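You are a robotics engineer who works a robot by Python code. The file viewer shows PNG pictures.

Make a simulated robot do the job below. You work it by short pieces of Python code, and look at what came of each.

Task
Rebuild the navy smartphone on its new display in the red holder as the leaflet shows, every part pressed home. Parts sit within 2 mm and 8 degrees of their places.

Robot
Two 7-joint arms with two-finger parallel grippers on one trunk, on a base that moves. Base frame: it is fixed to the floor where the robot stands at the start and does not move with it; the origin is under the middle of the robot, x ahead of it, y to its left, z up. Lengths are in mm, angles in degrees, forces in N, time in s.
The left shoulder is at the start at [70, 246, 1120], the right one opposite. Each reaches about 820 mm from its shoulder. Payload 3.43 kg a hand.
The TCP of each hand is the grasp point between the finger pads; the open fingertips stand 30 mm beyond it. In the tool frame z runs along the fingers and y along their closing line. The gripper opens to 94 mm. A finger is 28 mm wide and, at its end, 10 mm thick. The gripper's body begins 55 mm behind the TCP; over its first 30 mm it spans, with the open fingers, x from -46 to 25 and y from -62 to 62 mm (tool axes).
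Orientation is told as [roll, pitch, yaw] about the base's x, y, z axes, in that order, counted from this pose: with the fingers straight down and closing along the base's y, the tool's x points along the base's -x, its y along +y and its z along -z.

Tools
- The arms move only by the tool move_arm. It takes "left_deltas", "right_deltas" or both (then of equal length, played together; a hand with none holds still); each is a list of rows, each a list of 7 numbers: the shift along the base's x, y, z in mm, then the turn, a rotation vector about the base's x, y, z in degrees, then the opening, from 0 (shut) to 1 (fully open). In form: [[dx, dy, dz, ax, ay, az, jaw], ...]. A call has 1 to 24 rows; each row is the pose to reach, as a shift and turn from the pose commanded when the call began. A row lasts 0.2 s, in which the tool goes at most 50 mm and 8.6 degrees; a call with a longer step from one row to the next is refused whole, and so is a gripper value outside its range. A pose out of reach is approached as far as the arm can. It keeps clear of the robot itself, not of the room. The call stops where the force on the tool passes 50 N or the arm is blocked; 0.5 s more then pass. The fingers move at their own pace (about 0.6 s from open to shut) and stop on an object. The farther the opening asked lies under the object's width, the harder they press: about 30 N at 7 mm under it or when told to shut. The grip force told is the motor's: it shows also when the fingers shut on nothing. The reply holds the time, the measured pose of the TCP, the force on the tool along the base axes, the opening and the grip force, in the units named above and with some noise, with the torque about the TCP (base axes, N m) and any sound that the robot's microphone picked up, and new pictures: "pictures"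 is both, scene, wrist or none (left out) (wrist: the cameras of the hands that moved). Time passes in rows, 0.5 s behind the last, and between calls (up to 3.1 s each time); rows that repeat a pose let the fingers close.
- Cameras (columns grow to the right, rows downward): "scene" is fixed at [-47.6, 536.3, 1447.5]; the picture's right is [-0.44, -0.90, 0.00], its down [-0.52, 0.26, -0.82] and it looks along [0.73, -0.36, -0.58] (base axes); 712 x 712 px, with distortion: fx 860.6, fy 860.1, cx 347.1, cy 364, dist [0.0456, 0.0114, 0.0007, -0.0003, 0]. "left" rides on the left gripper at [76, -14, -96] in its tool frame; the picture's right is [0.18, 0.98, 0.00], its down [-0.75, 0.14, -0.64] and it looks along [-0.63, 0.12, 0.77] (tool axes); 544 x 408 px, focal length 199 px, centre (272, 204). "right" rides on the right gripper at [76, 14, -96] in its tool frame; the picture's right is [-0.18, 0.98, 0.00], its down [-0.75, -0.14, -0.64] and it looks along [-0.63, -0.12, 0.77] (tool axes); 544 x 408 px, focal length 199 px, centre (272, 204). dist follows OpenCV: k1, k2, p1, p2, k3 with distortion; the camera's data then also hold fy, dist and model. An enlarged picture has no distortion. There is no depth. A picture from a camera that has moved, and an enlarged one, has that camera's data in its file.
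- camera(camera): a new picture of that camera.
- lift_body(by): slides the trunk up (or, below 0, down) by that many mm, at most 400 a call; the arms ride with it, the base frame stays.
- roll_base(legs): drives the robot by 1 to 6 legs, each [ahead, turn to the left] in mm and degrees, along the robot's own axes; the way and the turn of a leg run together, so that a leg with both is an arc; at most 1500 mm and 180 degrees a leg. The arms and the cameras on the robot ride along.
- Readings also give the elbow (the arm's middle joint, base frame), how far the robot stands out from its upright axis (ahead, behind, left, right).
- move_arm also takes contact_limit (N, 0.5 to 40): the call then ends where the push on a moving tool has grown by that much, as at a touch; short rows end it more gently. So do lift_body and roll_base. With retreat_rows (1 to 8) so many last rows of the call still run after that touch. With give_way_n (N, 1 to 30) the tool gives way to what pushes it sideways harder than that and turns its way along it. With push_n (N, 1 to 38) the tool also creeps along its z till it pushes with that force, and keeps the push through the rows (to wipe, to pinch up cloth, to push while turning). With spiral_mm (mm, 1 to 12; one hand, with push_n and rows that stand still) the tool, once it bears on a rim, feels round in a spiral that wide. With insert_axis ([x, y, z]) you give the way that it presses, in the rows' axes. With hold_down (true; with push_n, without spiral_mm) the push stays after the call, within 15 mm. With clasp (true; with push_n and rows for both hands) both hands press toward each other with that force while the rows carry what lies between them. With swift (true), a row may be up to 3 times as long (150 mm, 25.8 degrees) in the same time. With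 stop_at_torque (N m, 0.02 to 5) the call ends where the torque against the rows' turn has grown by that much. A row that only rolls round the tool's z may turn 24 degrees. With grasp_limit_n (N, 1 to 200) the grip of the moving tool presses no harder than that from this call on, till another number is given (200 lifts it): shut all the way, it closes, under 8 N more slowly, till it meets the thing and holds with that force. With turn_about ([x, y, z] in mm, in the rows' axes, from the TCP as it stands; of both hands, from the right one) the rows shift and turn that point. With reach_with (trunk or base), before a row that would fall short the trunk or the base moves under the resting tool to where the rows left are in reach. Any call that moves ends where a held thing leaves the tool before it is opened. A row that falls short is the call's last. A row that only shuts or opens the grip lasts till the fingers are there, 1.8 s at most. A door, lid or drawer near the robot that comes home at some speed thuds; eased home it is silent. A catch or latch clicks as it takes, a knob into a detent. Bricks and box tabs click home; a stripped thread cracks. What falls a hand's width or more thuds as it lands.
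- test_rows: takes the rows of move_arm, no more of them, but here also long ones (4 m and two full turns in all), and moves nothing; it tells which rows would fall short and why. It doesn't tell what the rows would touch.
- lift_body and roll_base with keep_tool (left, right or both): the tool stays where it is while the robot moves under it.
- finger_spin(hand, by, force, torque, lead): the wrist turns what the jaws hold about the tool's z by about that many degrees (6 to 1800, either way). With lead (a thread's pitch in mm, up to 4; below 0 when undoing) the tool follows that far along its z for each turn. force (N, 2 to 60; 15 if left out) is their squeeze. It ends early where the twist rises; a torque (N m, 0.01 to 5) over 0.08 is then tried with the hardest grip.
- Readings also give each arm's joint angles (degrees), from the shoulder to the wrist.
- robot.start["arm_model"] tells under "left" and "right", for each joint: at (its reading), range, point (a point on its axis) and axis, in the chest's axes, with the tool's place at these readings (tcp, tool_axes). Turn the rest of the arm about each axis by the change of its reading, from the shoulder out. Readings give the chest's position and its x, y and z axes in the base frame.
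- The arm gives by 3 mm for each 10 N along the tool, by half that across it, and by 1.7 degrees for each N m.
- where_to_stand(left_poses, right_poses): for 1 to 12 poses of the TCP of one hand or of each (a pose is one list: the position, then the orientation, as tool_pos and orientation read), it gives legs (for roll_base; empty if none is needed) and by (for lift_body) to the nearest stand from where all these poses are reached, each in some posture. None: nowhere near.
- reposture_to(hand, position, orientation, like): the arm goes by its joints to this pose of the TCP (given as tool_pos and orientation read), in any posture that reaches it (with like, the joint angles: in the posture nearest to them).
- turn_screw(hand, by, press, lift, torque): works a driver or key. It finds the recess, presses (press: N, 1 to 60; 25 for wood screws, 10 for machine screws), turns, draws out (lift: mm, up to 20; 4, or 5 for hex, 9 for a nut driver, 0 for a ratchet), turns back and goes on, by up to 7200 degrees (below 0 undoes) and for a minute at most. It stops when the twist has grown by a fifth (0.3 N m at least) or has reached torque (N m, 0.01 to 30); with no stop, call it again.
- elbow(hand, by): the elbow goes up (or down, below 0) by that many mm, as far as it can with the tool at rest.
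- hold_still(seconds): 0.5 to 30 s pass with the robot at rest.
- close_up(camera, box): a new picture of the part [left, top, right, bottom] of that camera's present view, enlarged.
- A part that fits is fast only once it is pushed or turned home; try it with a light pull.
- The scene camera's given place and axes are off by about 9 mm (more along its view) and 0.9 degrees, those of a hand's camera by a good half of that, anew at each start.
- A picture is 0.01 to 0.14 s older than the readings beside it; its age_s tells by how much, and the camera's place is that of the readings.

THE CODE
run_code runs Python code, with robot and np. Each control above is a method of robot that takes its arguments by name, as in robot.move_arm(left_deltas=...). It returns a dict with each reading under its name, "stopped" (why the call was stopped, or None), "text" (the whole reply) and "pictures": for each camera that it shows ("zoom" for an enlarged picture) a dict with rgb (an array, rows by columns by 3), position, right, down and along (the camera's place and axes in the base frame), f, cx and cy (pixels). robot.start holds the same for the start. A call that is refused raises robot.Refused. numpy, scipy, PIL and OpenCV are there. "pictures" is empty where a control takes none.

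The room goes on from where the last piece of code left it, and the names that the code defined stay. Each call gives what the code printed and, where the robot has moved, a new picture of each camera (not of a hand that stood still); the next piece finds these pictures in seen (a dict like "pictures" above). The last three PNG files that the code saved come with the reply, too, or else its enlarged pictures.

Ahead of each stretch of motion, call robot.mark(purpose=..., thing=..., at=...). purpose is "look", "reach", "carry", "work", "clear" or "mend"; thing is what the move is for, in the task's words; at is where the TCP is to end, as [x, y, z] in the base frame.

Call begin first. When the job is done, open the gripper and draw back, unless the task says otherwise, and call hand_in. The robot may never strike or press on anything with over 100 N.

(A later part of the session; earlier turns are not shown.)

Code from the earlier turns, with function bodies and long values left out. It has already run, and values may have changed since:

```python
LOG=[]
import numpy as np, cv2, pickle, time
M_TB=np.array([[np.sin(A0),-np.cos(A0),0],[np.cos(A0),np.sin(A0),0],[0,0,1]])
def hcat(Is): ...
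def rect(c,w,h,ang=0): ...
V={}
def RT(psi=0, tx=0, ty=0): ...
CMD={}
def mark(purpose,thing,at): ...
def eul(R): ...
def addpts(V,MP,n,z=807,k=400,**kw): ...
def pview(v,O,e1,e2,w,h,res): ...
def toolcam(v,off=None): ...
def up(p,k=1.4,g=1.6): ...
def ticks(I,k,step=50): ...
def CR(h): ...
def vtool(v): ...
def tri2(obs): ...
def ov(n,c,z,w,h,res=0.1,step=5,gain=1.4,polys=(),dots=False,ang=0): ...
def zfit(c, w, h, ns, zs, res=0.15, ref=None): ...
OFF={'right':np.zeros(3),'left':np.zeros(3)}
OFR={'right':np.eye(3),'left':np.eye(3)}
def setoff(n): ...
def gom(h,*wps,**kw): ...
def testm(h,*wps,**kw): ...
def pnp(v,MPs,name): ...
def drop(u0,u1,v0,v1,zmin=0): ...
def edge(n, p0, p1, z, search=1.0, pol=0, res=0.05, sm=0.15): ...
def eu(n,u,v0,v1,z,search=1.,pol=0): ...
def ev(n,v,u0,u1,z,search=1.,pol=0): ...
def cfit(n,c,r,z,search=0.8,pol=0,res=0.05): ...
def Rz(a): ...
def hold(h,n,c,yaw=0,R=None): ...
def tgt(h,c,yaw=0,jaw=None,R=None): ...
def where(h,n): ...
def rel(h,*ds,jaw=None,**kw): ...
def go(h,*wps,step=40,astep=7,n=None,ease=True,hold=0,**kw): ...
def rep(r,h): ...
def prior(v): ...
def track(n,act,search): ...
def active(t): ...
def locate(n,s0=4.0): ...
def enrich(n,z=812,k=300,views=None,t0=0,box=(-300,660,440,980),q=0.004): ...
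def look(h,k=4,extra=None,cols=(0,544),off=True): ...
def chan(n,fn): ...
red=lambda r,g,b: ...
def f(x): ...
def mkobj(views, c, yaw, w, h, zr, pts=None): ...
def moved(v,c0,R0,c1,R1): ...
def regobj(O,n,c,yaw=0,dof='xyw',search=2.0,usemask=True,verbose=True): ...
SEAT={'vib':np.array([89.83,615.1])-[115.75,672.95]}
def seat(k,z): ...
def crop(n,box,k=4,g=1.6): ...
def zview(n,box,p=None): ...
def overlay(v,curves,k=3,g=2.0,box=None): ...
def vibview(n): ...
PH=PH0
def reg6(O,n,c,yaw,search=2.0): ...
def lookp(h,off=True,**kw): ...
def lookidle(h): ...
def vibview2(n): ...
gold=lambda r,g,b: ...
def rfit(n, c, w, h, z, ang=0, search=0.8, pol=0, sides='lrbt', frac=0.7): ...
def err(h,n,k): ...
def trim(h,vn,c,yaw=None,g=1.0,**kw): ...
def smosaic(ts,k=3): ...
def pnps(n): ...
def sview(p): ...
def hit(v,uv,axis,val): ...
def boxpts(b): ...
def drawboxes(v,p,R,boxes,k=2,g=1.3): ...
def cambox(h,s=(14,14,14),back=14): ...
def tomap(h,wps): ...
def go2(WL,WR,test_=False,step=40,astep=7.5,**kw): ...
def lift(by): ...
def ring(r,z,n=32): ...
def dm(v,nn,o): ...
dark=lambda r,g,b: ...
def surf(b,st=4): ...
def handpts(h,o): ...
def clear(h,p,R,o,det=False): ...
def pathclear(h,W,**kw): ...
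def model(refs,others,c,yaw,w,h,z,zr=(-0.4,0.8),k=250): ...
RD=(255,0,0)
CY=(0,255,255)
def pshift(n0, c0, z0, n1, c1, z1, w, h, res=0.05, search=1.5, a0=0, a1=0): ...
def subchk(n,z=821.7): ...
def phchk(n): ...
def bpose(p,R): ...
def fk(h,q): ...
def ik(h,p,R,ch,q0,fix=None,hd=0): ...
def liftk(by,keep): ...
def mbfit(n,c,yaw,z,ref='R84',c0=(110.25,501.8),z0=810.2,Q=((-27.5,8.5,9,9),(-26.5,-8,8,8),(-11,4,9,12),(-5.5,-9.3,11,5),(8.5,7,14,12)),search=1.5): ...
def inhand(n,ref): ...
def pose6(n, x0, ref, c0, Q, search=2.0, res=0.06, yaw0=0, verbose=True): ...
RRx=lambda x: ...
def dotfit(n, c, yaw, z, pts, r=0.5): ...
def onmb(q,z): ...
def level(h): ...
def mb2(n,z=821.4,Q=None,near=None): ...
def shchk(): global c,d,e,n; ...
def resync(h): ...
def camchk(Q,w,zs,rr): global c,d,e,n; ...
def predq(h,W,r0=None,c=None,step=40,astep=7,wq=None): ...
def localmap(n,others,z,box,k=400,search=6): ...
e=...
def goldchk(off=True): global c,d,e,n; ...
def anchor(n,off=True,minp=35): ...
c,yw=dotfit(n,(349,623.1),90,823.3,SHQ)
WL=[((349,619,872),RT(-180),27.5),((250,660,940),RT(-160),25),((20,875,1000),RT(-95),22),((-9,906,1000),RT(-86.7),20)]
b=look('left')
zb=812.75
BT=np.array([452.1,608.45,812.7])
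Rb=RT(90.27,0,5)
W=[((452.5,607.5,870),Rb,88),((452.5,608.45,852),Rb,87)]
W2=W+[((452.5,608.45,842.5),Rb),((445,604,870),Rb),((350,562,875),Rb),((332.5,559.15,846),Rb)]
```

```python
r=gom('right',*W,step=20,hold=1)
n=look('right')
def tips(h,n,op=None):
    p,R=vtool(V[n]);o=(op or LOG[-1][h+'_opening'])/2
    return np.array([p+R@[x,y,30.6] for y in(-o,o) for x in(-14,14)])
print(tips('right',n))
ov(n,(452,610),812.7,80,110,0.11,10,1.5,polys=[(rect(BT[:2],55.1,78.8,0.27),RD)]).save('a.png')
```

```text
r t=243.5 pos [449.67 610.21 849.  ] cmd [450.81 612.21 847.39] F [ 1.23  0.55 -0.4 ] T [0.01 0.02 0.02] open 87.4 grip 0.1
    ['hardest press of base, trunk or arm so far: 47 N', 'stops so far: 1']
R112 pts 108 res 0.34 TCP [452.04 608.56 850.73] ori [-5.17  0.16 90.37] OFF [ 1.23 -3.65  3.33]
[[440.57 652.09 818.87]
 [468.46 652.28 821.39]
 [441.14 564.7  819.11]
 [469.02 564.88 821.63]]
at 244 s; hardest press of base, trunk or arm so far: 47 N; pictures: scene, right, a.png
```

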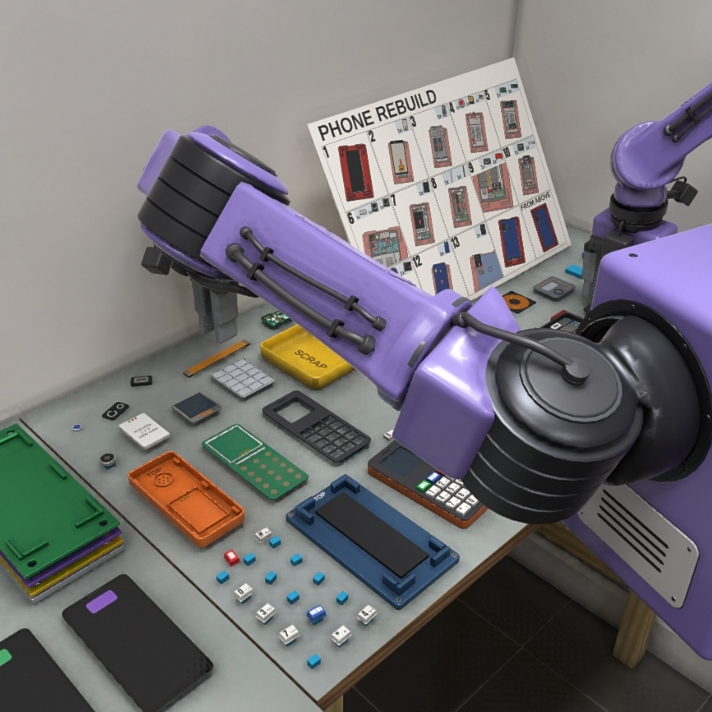

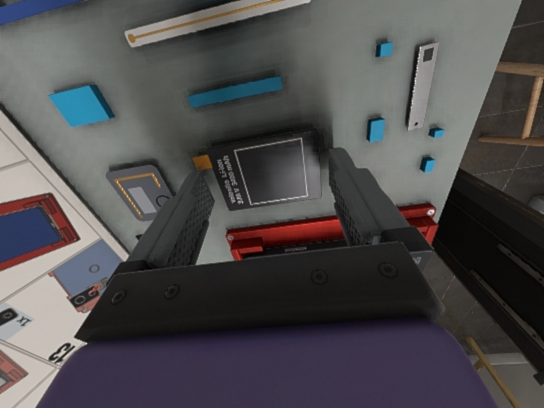

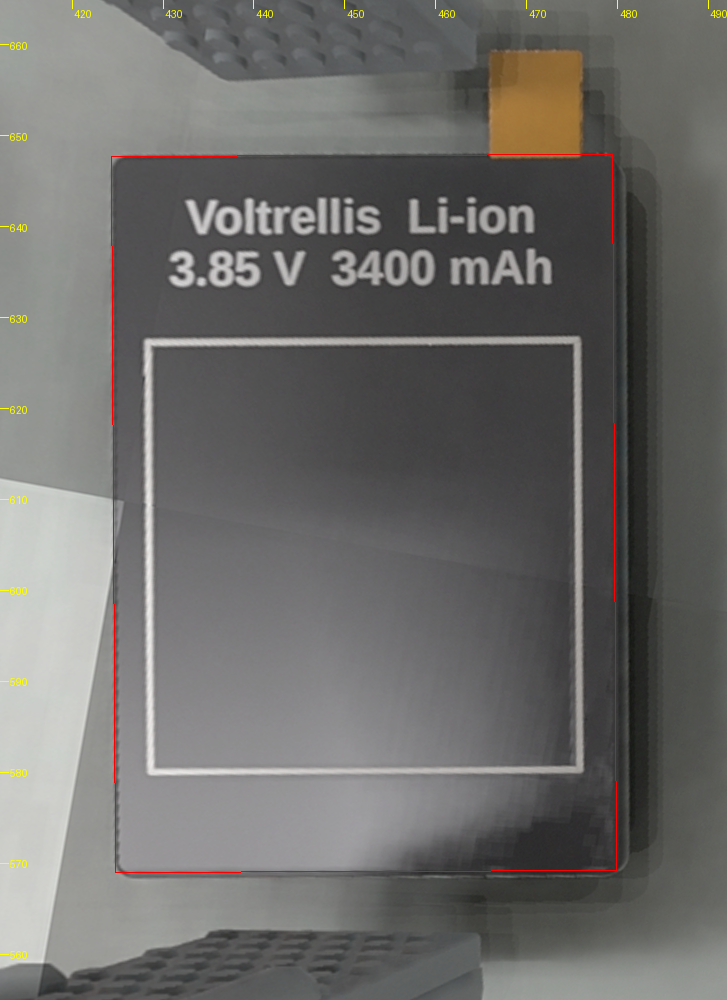

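```python
def sq(n,c,yaw,z):
    # the battery's white square (48 mm): centre, height by its scale
    o=V[n]['o']
    for it in range(2):
        f=rfit(n,c,48,48,z,yaw,0.45,pol=1);s=(f[2]+f[3])/96;X=o+(np.r_[f[:2],z]-o)/s;c,z,yaw=X[:2],X[2],f[4]
    return np.r_[c+Rz(yaw)[:2,:2]@[0,4.6],z],yaw
print(sq('R112',(452.1,603.87),0.27,812.7))
r=rel('right',(0.45,0,-4),(0.5,0,-7.9),jaw=84,n=3,hold=1)
n=look('right');print(tips('right',n));print(sq(n,(452.1,603.87),0.27,812.7))
ov(n,(455,648),812.7,60,36,0.06,5,1.7).save('a.png')
```

```text
(array([451.98, 608.47, 812.62]), np.float64(0.3007681203412358))
r t=244.5 pos [450.59 610.12 840.6 ] cmd [451.31 612.21 839.49] F [ 0.01 -1.26  0.5 ] T [-0.02  0.01  0.03] open 84.6 grip 0.0
    ['hardest press of base, trunk or arm so far: 47 N', 'stops so far: 1']
R113 pts 87 res 0.39 TCP [452.93 608.26 843.29] ori [-5.19  0.12 90.36] OFF [ 1.62 -3.95  3.79]
[[441.49 650.43 811.46]
 [469.38 650.61 813.99]
 [442.02 565.83 811.64]
 [469.9  566.01 814.17]]
(array([451.98, 608.47, 812.65]), np.float64(0.30448630718048664))
at 245 s; hardest press of base, trunk or arm so far: 47 N; pictures: scene, right, a.png
```

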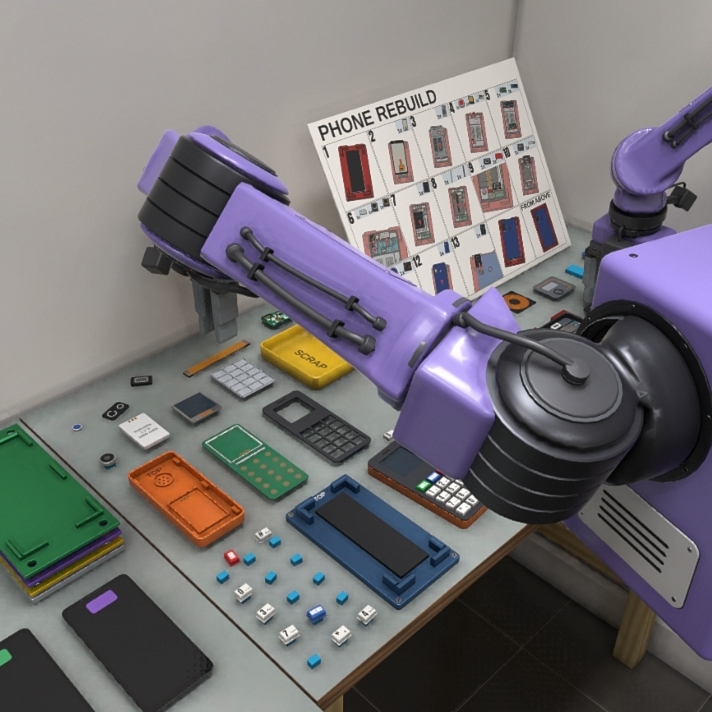

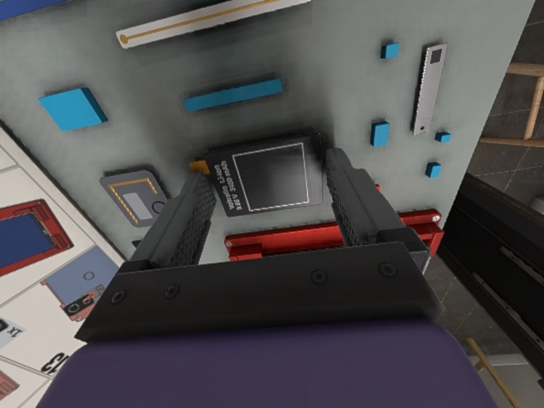

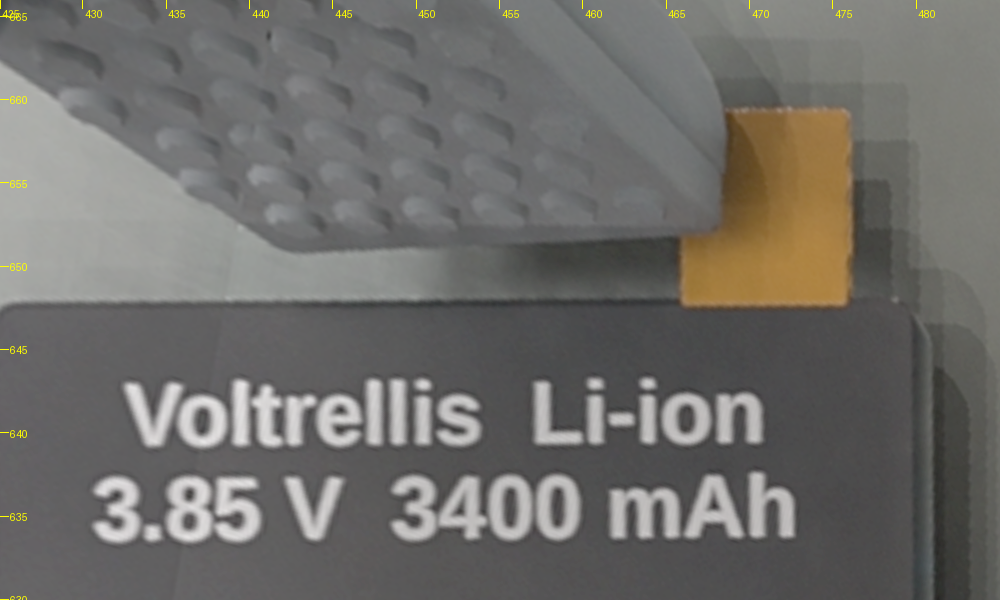

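```python
r=go('right',(CMD['right']['p']+[-0.1,0.15,-0.75],None,84),(CMD['right']['p']+[-0.1,0.15,-0.75],None,0),n=3,ease=False,grasp_limit_n=18,hold=3)
ngR=look('right');print(tips('right',ngR));cb,yb=sq(ngR,(452.0,603.87),0.3,812.65);print(cb,yb)
drop(420,482,565,662,805)
mark('carry','battery',(332.5,559.15,854))
r=rel('right',(0,0,3.5),n=2,hold=2);print(r['right_mean force'])
n=look('right');print(sq(inhand(n,ngR),cb[:2]-[0,4.6],yb,cb[2]))
BQ=[(-21,16,5,6),(22,16,5,6),(-21,-26,7,7),(22,-26,7,7),(-12,31,12,6),(12,31,12,6),(0,26,12,5)]
pose6('_t',np.r_[cb,0,0,yb],ngR,cb,BQ,yaw0=yb);del V['_t']
crop(n,(180,100,360,240),1.5).save('a.png')
```

```text
r t=246.0 pos [450.59 610.44 840.2 ] cmd [451.21 612.36 838.74] F [-0.15 -0.48  0.5 ] T [ 0.03 -0.02 -0.03] open 79.2 grip 16.4
    ['hardest press of base, trunk or arm so far: 47 N', 'stops so far: 1']
R114 pts 67 res 0.85 TCP [452.76 608.24 842.81] ori [-5.33 -0.07 90.34] OFF [ 1.55 -4.12  4.06]
[[441.42 647.81 811.09]
 [469.3  647.97 813.69]
 [441.9  568.61 810.99]
 [469.78 568.77 813.59]]
[451.95 608.53 812.54] 0.24986883574165403
r t=246.9 pos [450.59 610.75 844.2 ] cmd [451.21 612.36 842.24] F [ 0.76 -0.56 -0.3 ] T [ 0.01 -0.03 -0.04] open 79.2 grip 15.6
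    ['hardest press of base, trunk or arm so far: 47 N', 'stops so far: 1']
[-0.15, 0.37, -0.45]
R115 pts 42 res 0.57 TCP [453.05 609.17 845.81] ori [-5.03  0.33 90.41] OFF [ 1.85 -3.19  3.56]
(array([451.96, 608.53, 812.55]), np.float64(0.24110104924766346))
pose6 7 [451.98 608.54 812.61  -0.03   0.02   0.27] res 0.08
at 247 s; hardest press of base, trunk or arm so far: 47 N; pictures: scene, right, a.png
```

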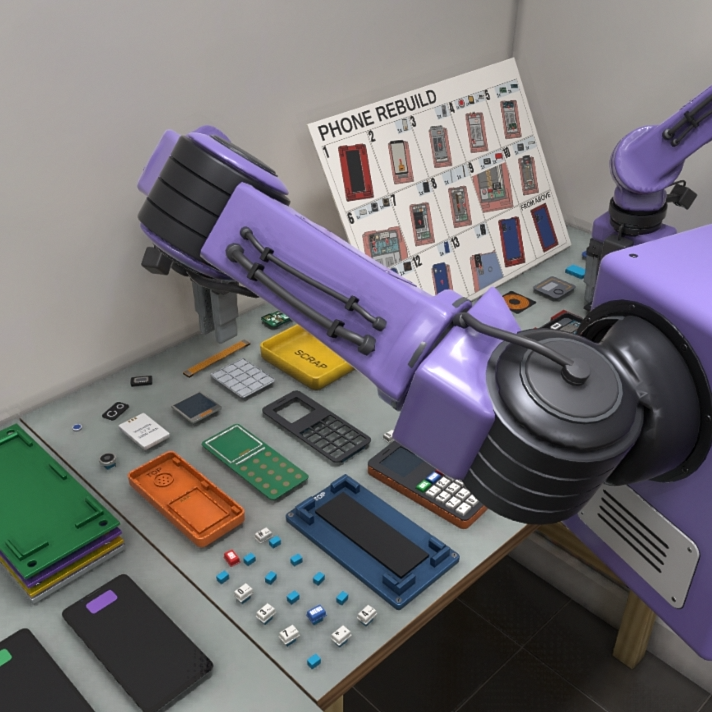

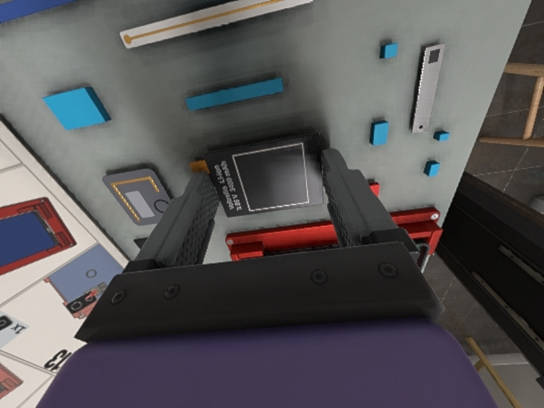

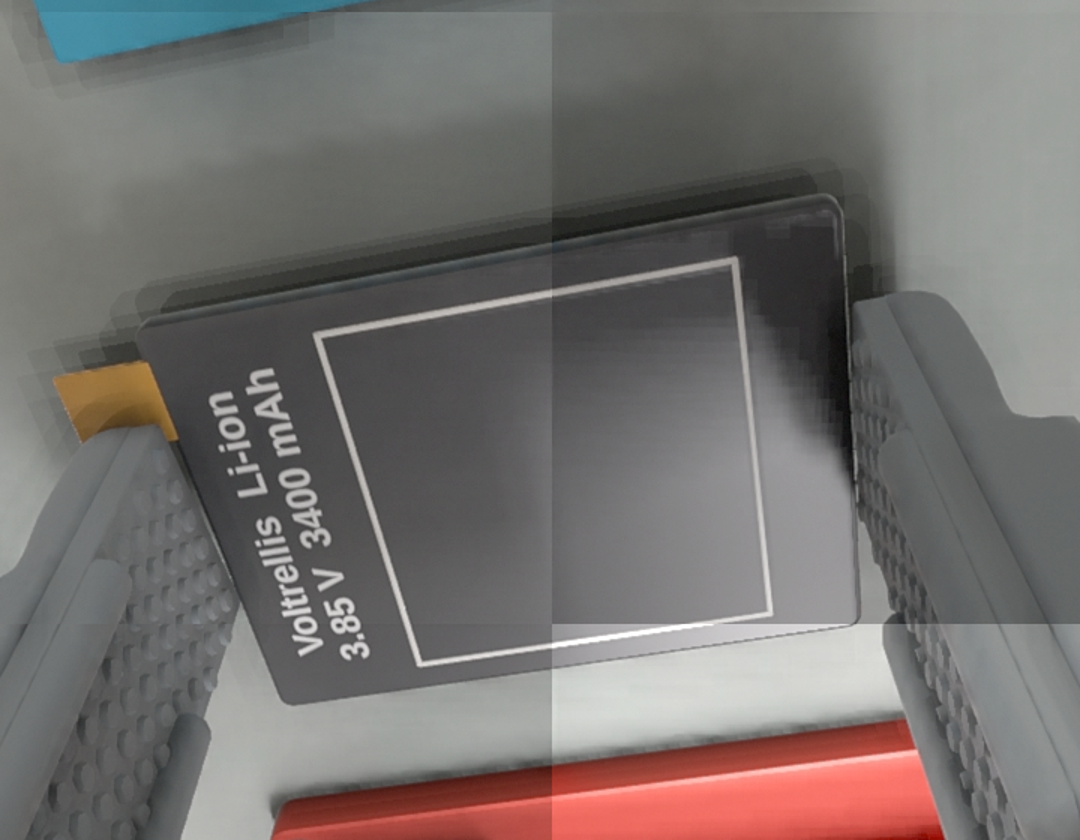

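```python
hold('right',ngR,cb,yb)
OFF['right']=np.array([1.7,-3.7,3.7]);OFR['right']=vtool(V['R113'])[1]@V['R113']['cmd']['R'].T
p,R,_=tgt('right',seat('bat',835.5),0.07);print(p,eul(R))
W=[((447,606,868),R),((350,564,873),R),(p,R)]
r=gom('right',*W,step=24,hold=1)
def batchk(off=True):
    global n,c,e
    n=lookp('right',off=off);c,e=where('right',n);print(c,e,'ERR',c-seat('bat',824.15));print('seen',sq(n,c[:2]-[0,4.6],e[2],c[2]));print(tips('right',n)[[0,2]])
    hcat([ov(n,(340,562),c[2],84,110,0.12,5,1.5,polys=[(rect(c[:2],55.1,78.8,e[2]),RD)]),ov(n,(340,562),822,84,110,0.12,5,1.5,polys=[(rect(seat('bat',0)[:2],57,80.7,0.07),CY)])]).save('a.png')
batchk()
```

```text
in hand [-3.61 -0.27 30.06]
[332.91 558.84 865.77] [-5.33 -0.07 90.16]
r t=249.1 pos [329.54 559.55 864.  ] cmd [331.21 562.54 862.07] F [-0.1   0.03 -0.4 ] T [ 0.   -0.02  0.03] open 79.2 grip 16.4
    ['hardest press of base, trunk or arm so far: 47 N', 'stops so far: 1']
R116 pts 35 res 0.22 TCP [333.08 558.63 865.82] ori [-5.14  0.07 89.84] OFF [ 1.87 -3.91  3.76]
reg6: few 2
  last phone pose TCP [332.55 559.11 865.85] [-5.14  0.07 90.  ] OFF [ 1.34 -3.43  3.79]
[331.66 559.34 835.59] [-0.14  0.18 -0.09] ERR [-0.45  0.2  11.44]
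seen (array([331.67, 559.32, 835.65]), np.float64(-0.12182008227479718))
[[321.35 598.67 834.07]
 [321.35 519.47 834.17]]
at 249 s; hardest press of base, trunk or arm so far: 47 N; pictures: scene, right, a.png
```

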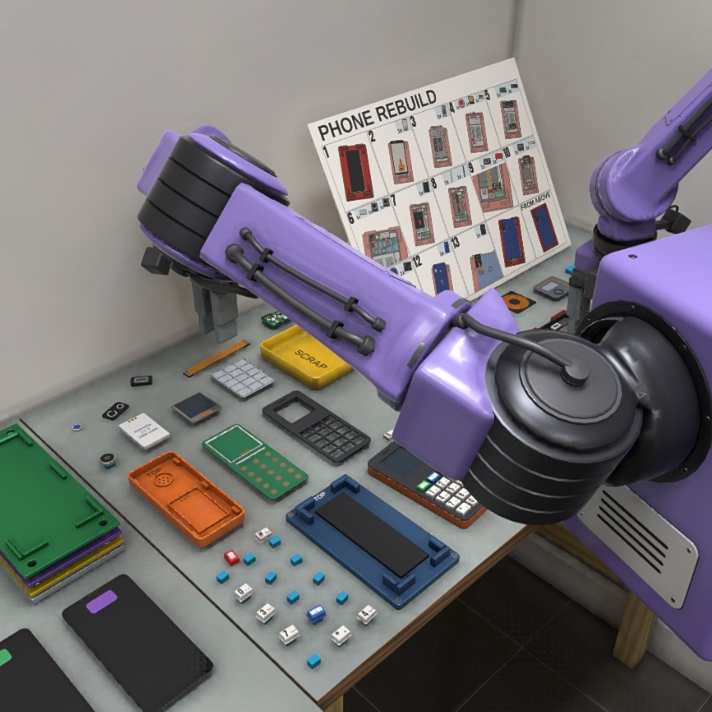

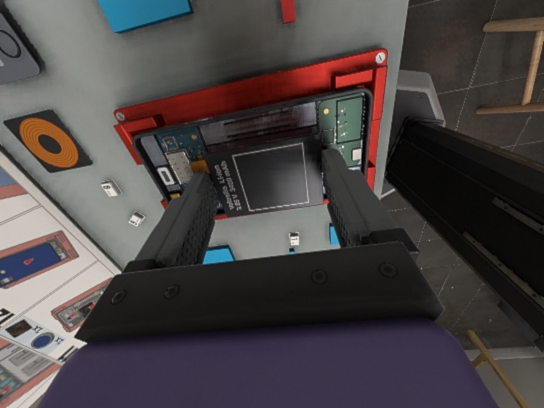

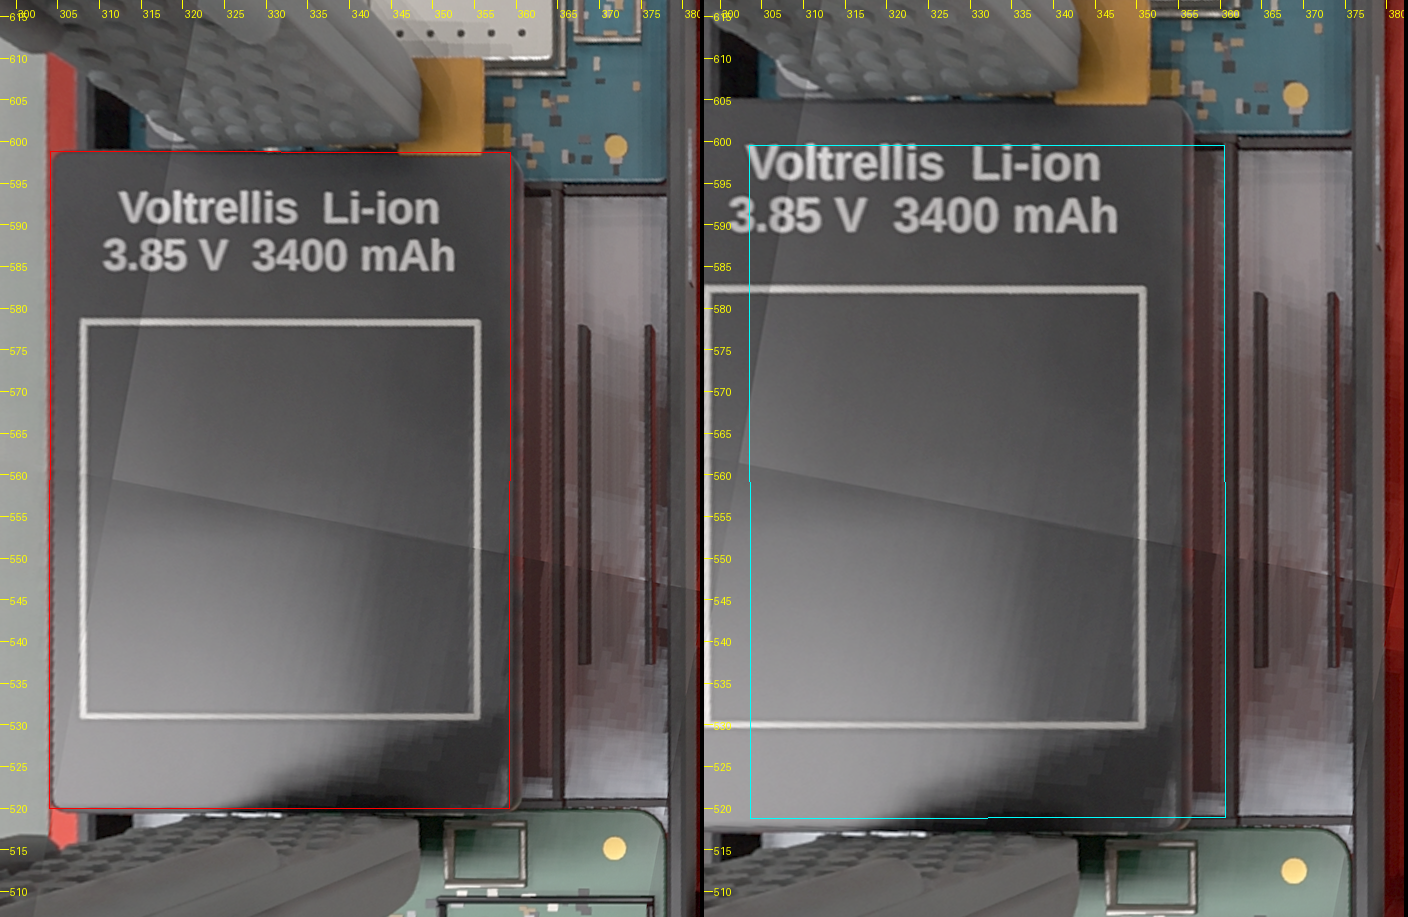

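View /workdir/runs/start0/lf1.png

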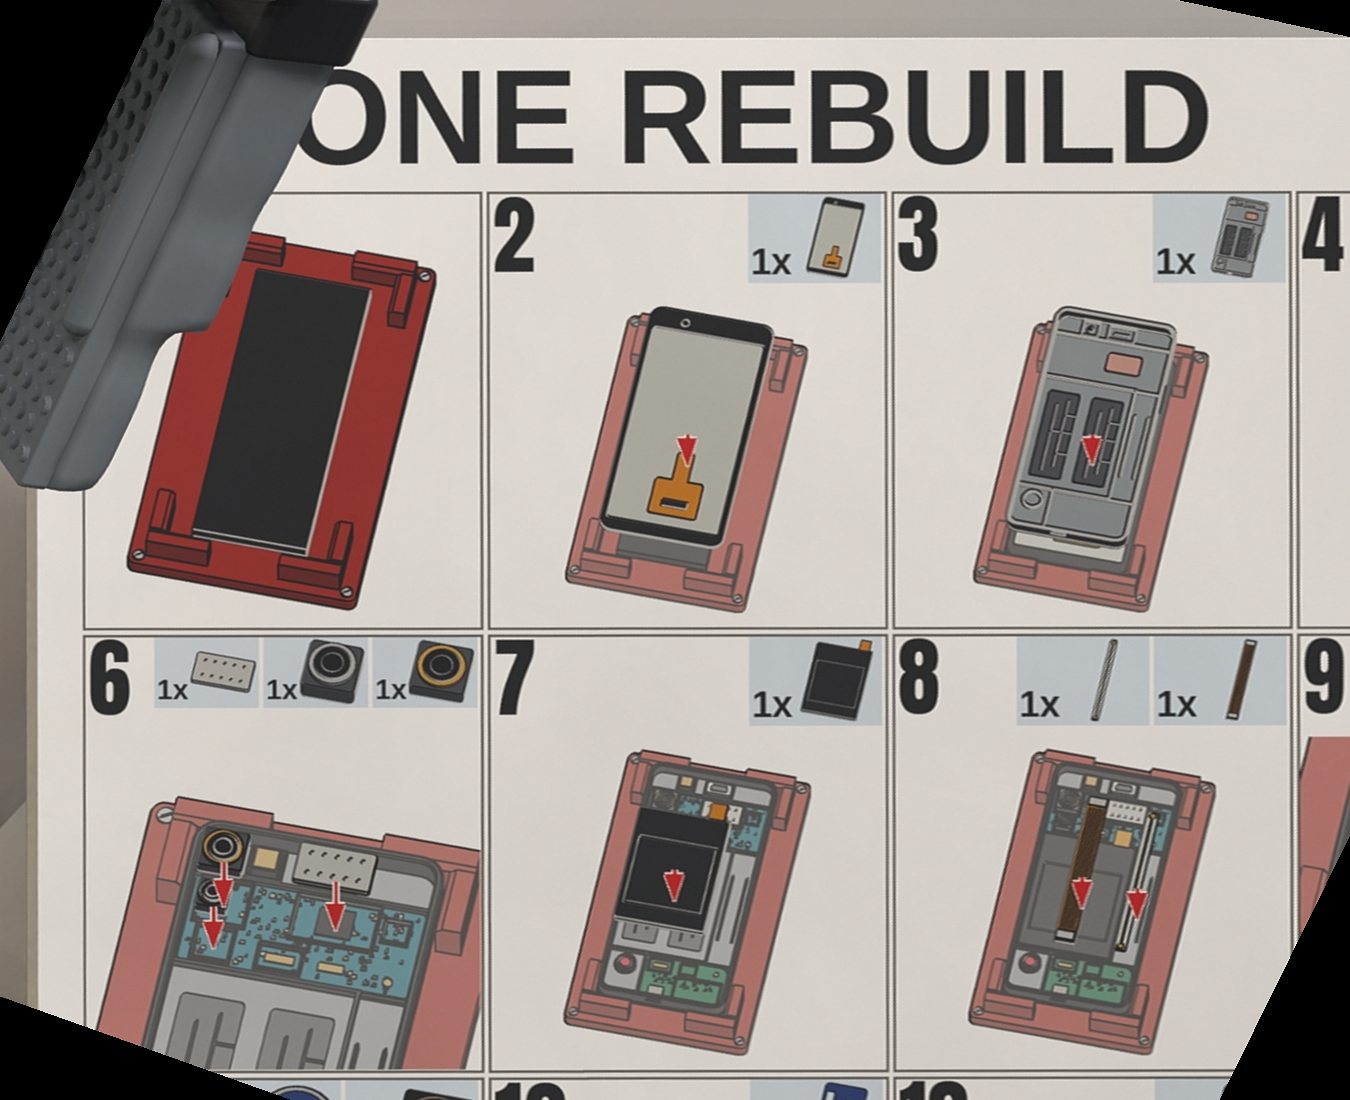

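View /workdir/runs/start0/lf2.png

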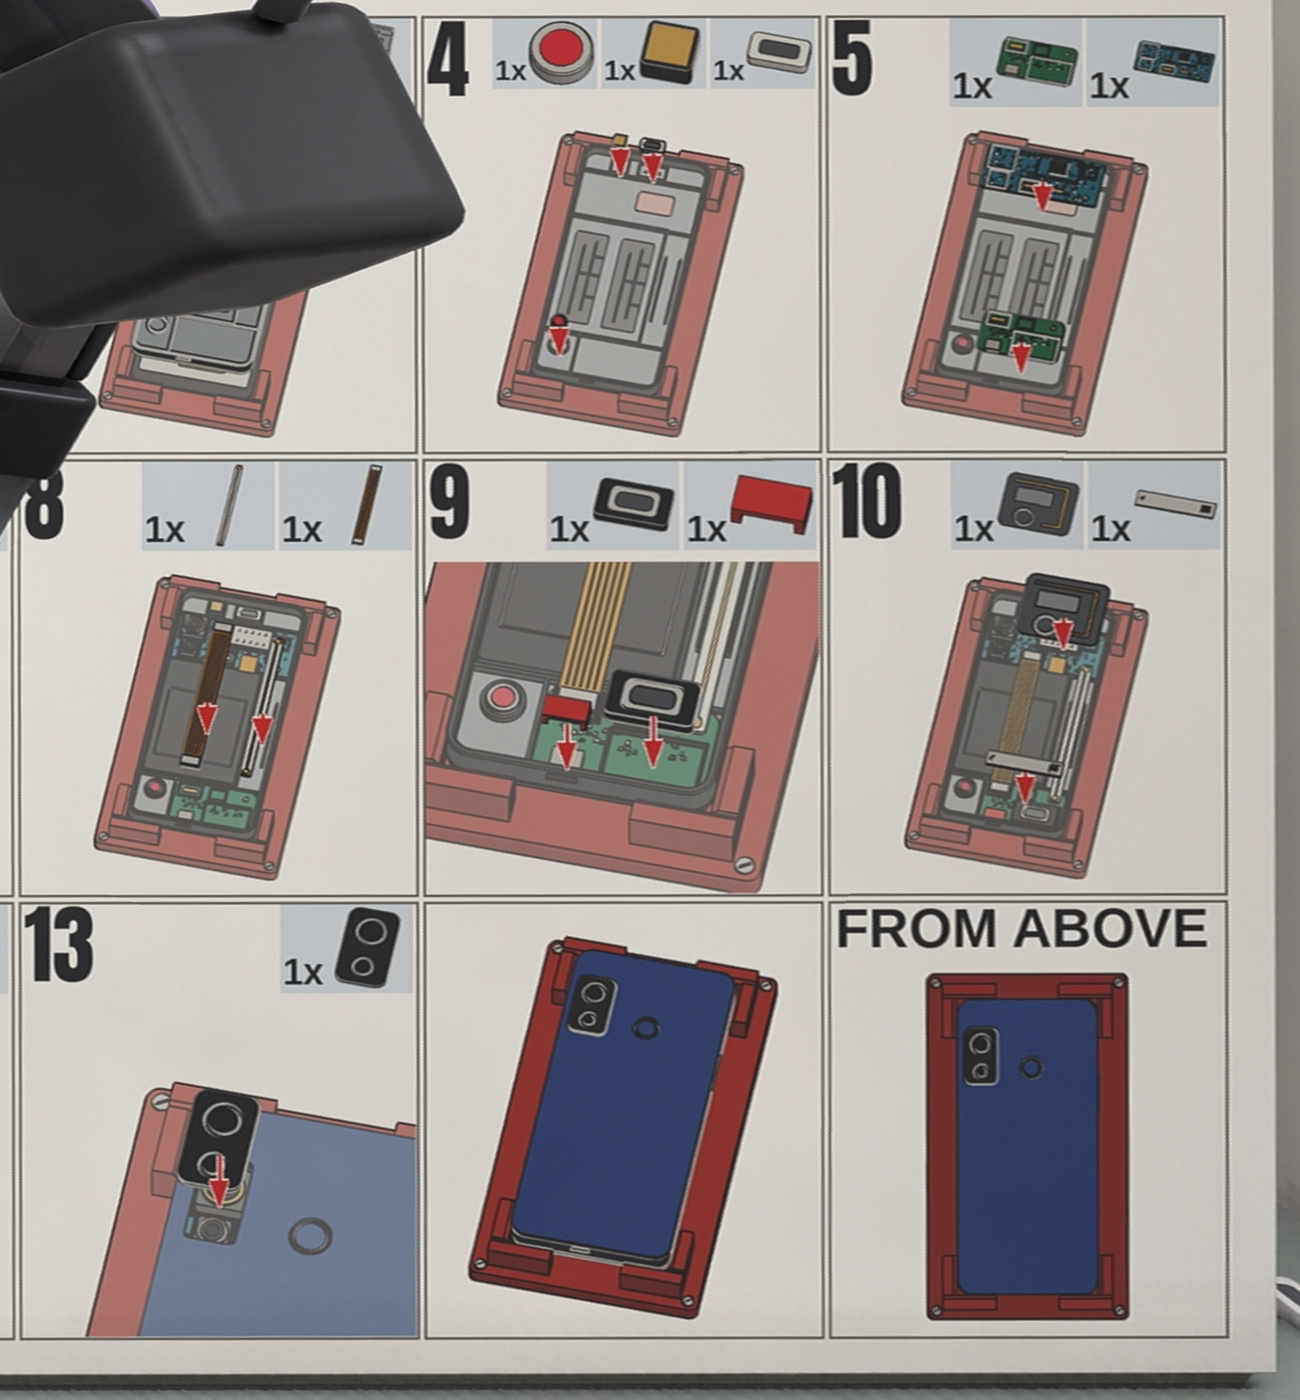

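```python
import inspect
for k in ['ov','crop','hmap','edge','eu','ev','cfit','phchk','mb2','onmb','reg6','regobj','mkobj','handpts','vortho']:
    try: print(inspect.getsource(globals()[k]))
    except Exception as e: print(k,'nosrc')
print(SEAT)
batchk(False)
```

```text
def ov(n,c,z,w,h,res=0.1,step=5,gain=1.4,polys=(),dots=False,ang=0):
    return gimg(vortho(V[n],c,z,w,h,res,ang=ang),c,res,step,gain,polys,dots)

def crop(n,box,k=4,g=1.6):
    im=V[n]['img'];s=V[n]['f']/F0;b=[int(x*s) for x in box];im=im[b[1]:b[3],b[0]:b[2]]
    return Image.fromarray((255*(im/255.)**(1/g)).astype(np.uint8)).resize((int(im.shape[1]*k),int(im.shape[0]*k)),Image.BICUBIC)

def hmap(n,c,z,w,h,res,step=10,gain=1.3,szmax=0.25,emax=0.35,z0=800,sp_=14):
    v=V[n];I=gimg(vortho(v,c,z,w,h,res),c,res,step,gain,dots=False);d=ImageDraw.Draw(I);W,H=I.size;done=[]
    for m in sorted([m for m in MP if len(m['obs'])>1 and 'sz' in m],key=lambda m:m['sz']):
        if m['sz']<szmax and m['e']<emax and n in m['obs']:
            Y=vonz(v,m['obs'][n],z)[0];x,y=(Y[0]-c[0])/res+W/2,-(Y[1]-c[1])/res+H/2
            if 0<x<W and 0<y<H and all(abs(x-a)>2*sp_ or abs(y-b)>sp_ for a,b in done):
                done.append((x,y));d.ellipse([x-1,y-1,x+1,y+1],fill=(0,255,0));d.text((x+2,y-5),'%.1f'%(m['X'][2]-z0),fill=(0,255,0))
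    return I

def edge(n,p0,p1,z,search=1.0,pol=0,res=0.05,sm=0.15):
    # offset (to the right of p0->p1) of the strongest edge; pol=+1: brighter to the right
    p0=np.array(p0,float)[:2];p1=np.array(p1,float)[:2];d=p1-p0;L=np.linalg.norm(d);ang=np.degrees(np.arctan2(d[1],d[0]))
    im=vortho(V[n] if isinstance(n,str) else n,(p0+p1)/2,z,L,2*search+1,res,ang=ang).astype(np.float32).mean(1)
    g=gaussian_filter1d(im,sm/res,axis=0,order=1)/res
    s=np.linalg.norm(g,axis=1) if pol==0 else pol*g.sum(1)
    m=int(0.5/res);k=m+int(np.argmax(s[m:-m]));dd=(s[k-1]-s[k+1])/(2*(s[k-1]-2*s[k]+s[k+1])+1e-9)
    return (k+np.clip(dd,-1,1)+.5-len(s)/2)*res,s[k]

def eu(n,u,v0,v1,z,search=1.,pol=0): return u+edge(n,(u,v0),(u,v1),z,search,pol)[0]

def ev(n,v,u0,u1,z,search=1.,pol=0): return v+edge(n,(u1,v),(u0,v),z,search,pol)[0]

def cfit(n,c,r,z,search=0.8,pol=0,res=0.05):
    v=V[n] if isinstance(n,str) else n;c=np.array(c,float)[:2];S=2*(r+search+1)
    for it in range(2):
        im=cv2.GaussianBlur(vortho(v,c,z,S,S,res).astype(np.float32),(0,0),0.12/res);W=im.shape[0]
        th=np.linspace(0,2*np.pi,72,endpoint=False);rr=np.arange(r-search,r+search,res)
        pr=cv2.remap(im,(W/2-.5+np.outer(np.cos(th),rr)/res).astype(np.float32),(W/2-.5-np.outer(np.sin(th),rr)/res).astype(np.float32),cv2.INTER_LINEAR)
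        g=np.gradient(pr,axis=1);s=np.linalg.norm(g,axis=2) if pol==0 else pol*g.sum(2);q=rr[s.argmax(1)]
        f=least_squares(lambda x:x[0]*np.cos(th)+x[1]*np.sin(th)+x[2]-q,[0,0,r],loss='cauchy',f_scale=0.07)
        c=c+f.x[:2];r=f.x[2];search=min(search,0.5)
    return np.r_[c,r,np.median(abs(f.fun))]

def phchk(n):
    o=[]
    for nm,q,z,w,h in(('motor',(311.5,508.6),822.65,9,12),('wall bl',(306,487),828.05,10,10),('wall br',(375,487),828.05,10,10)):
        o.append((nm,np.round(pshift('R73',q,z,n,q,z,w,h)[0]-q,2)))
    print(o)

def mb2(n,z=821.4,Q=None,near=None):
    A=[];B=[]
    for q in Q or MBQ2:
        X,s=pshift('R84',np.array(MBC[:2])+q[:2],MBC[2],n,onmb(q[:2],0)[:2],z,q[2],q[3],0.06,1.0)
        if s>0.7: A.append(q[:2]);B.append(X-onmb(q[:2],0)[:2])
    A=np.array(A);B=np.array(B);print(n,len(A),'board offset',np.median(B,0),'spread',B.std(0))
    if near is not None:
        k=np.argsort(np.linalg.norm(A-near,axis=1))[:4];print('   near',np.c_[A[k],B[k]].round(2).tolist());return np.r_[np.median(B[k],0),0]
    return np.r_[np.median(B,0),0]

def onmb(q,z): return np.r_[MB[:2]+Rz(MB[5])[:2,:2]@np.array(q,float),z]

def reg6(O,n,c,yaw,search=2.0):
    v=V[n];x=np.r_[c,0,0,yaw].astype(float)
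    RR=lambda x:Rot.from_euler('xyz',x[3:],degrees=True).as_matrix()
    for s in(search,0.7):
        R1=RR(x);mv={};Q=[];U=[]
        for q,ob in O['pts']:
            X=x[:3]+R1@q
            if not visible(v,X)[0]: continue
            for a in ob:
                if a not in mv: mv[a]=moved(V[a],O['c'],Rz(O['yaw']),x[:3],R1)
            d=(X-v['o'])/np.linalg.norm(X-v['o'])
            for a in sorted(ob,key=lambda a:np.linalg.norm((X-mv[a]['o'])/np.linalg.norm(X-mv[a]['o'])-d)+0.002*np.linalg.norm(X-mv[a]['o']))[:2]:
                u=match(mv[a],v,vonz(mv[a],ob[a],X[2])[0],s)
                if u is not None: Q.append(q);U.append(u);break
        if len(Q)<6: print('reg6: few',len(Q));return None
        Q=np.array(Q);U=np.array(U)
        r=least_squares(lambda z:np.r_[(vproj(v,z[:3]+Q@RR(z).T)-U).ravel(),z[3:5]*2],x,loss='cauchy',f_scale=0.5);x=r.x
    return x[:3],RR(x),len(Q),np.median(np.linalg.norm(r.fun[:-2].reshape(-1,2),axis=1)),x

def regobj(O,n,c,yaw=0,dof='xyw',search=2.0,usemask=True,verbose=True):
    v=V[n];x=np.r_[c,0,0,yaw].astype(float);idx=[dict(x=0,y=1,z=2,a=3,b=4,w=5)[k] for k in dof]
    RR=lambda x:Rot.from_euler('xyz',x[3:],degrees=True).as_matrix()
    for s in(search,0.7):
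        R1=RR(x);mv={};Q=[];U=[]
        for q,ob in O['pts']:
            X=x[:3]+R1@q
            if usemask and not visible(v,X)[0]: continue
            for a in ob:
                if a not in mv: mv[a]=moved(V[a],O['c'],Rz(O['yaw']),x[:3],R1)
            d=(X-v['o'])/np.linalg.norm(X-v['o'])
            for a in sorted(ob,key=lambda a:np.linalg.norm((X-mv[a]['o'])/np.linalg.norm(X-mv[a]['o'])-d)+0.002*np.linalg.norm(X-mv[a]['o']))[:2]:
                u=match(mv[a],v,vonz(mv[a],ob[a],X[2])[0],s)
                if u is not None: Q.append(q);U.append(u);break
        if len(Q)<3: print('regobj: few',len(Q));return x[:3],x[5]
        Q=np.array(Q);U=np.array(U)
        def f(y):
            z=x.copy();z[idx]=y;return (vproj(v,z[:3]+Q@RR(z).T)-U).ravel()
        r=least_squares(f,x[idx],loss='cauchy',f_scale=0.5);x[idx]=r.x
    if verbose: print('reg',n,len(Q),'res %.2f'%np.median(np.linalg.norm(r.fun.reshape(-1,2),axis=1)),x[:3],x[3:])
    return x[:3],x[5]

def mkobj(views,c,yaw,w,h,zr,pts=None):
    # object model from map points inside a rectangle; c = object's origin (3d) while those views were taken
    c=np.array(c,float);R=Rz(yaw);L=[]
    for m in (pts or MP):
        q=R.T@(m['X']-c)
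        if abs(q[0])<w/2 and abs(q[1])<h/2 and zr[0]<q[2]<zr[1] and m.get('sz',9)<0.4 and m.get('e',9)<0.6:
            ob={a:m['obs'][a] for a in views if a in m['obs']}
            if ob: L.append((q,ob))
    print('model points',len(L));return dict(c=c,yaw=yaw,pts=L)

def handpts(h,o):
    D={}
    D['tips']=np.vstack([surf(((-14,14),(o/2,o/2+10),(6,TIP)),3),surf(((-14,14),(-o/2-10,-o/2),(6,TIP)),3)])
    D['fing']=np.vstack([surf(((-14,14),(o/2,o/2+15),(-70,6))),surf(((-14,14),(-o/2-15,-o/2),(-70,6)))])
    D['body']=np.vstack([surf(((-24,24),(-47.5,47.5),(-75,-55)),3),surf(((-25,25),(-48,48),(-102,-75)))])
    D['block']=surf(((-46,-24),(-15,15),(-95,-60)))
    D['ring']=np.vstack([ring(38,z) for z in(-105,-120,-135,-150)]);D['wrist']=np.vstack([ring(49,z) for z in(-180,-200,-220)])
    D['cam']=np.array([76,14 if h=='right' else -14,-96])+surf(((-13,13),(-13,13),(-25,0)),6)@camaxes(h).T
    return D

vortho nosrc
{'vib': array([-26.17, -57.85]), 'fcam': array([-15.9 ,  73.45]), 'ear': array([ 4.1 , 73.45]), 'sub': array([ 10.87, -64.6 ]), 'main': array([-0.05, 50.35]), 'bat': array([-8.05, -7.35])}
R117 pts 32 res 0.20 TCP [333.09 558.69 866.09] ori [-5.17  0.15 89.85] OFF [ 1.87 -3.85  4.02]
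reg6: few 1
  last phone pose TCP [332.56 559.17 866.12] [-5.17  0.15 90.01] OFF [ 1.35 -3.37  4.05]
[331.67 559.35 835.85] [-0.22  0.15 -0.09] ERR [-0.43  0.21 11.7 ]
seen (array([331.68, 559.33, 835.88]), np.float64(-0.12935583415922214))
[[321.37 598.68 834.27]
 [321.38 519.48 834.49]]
at 249 s; hardest press of base, trunk or arm so far: 47 N; pictures: a.png
```

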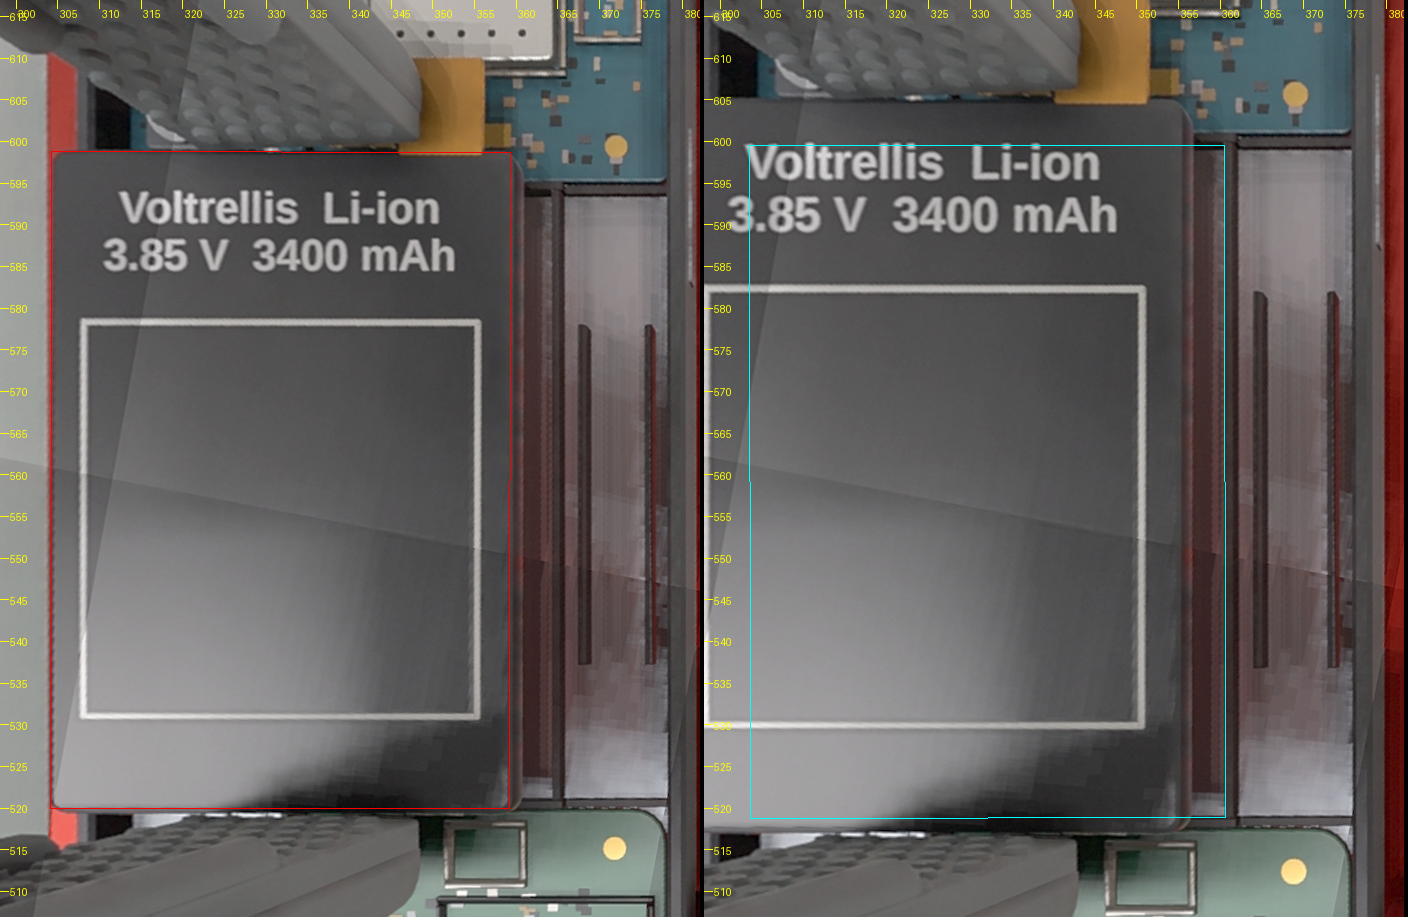

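```python
mark('carry','battery',(333,559,854.5))
r=rel('right',(0.5,-0.2,-2.5),(0.5,-0.2,-7.5),n=4,contact_limit=4)
batchk(False)
```

```text
r t=250.3 pos [330.17 560.51 856.4 ] cmd [331.71 562.34 854.57] F [-0.38 -0.19 -0.2 ] T [ 0.03 -0.03 -0.01] open 79.2 grip 16.3
    ['hardest press of base, trunk or arm so far: 47 N', 'stops so far: 1']
R118 pts 25 res 0.17 TCP [333.84 559.78 859.19] ori [-5.05  0.19 89.88] OFF [ 2.13 -2.56  4.62]
reg6: few 1
  last phone pose TCP [333.31 560.26 859.22] [-5.05  0.19 90.04] OFF [ 1.6  -2.08  4.65]
[332.36 560.42 828.96] [-0.25  0.28 -0.05] ERR [0.26 1.28 4.81]
seen (array([332.4 , 560.4 , 829.07]), np.float64(-0.12089928812088988))
[[322.03 599.75 827.38]
 [322.09 520.55 827.64]]
at 250 s; hardest press of base, trunk or arm so far: 47 N; pictures: scene, right, a.png
```

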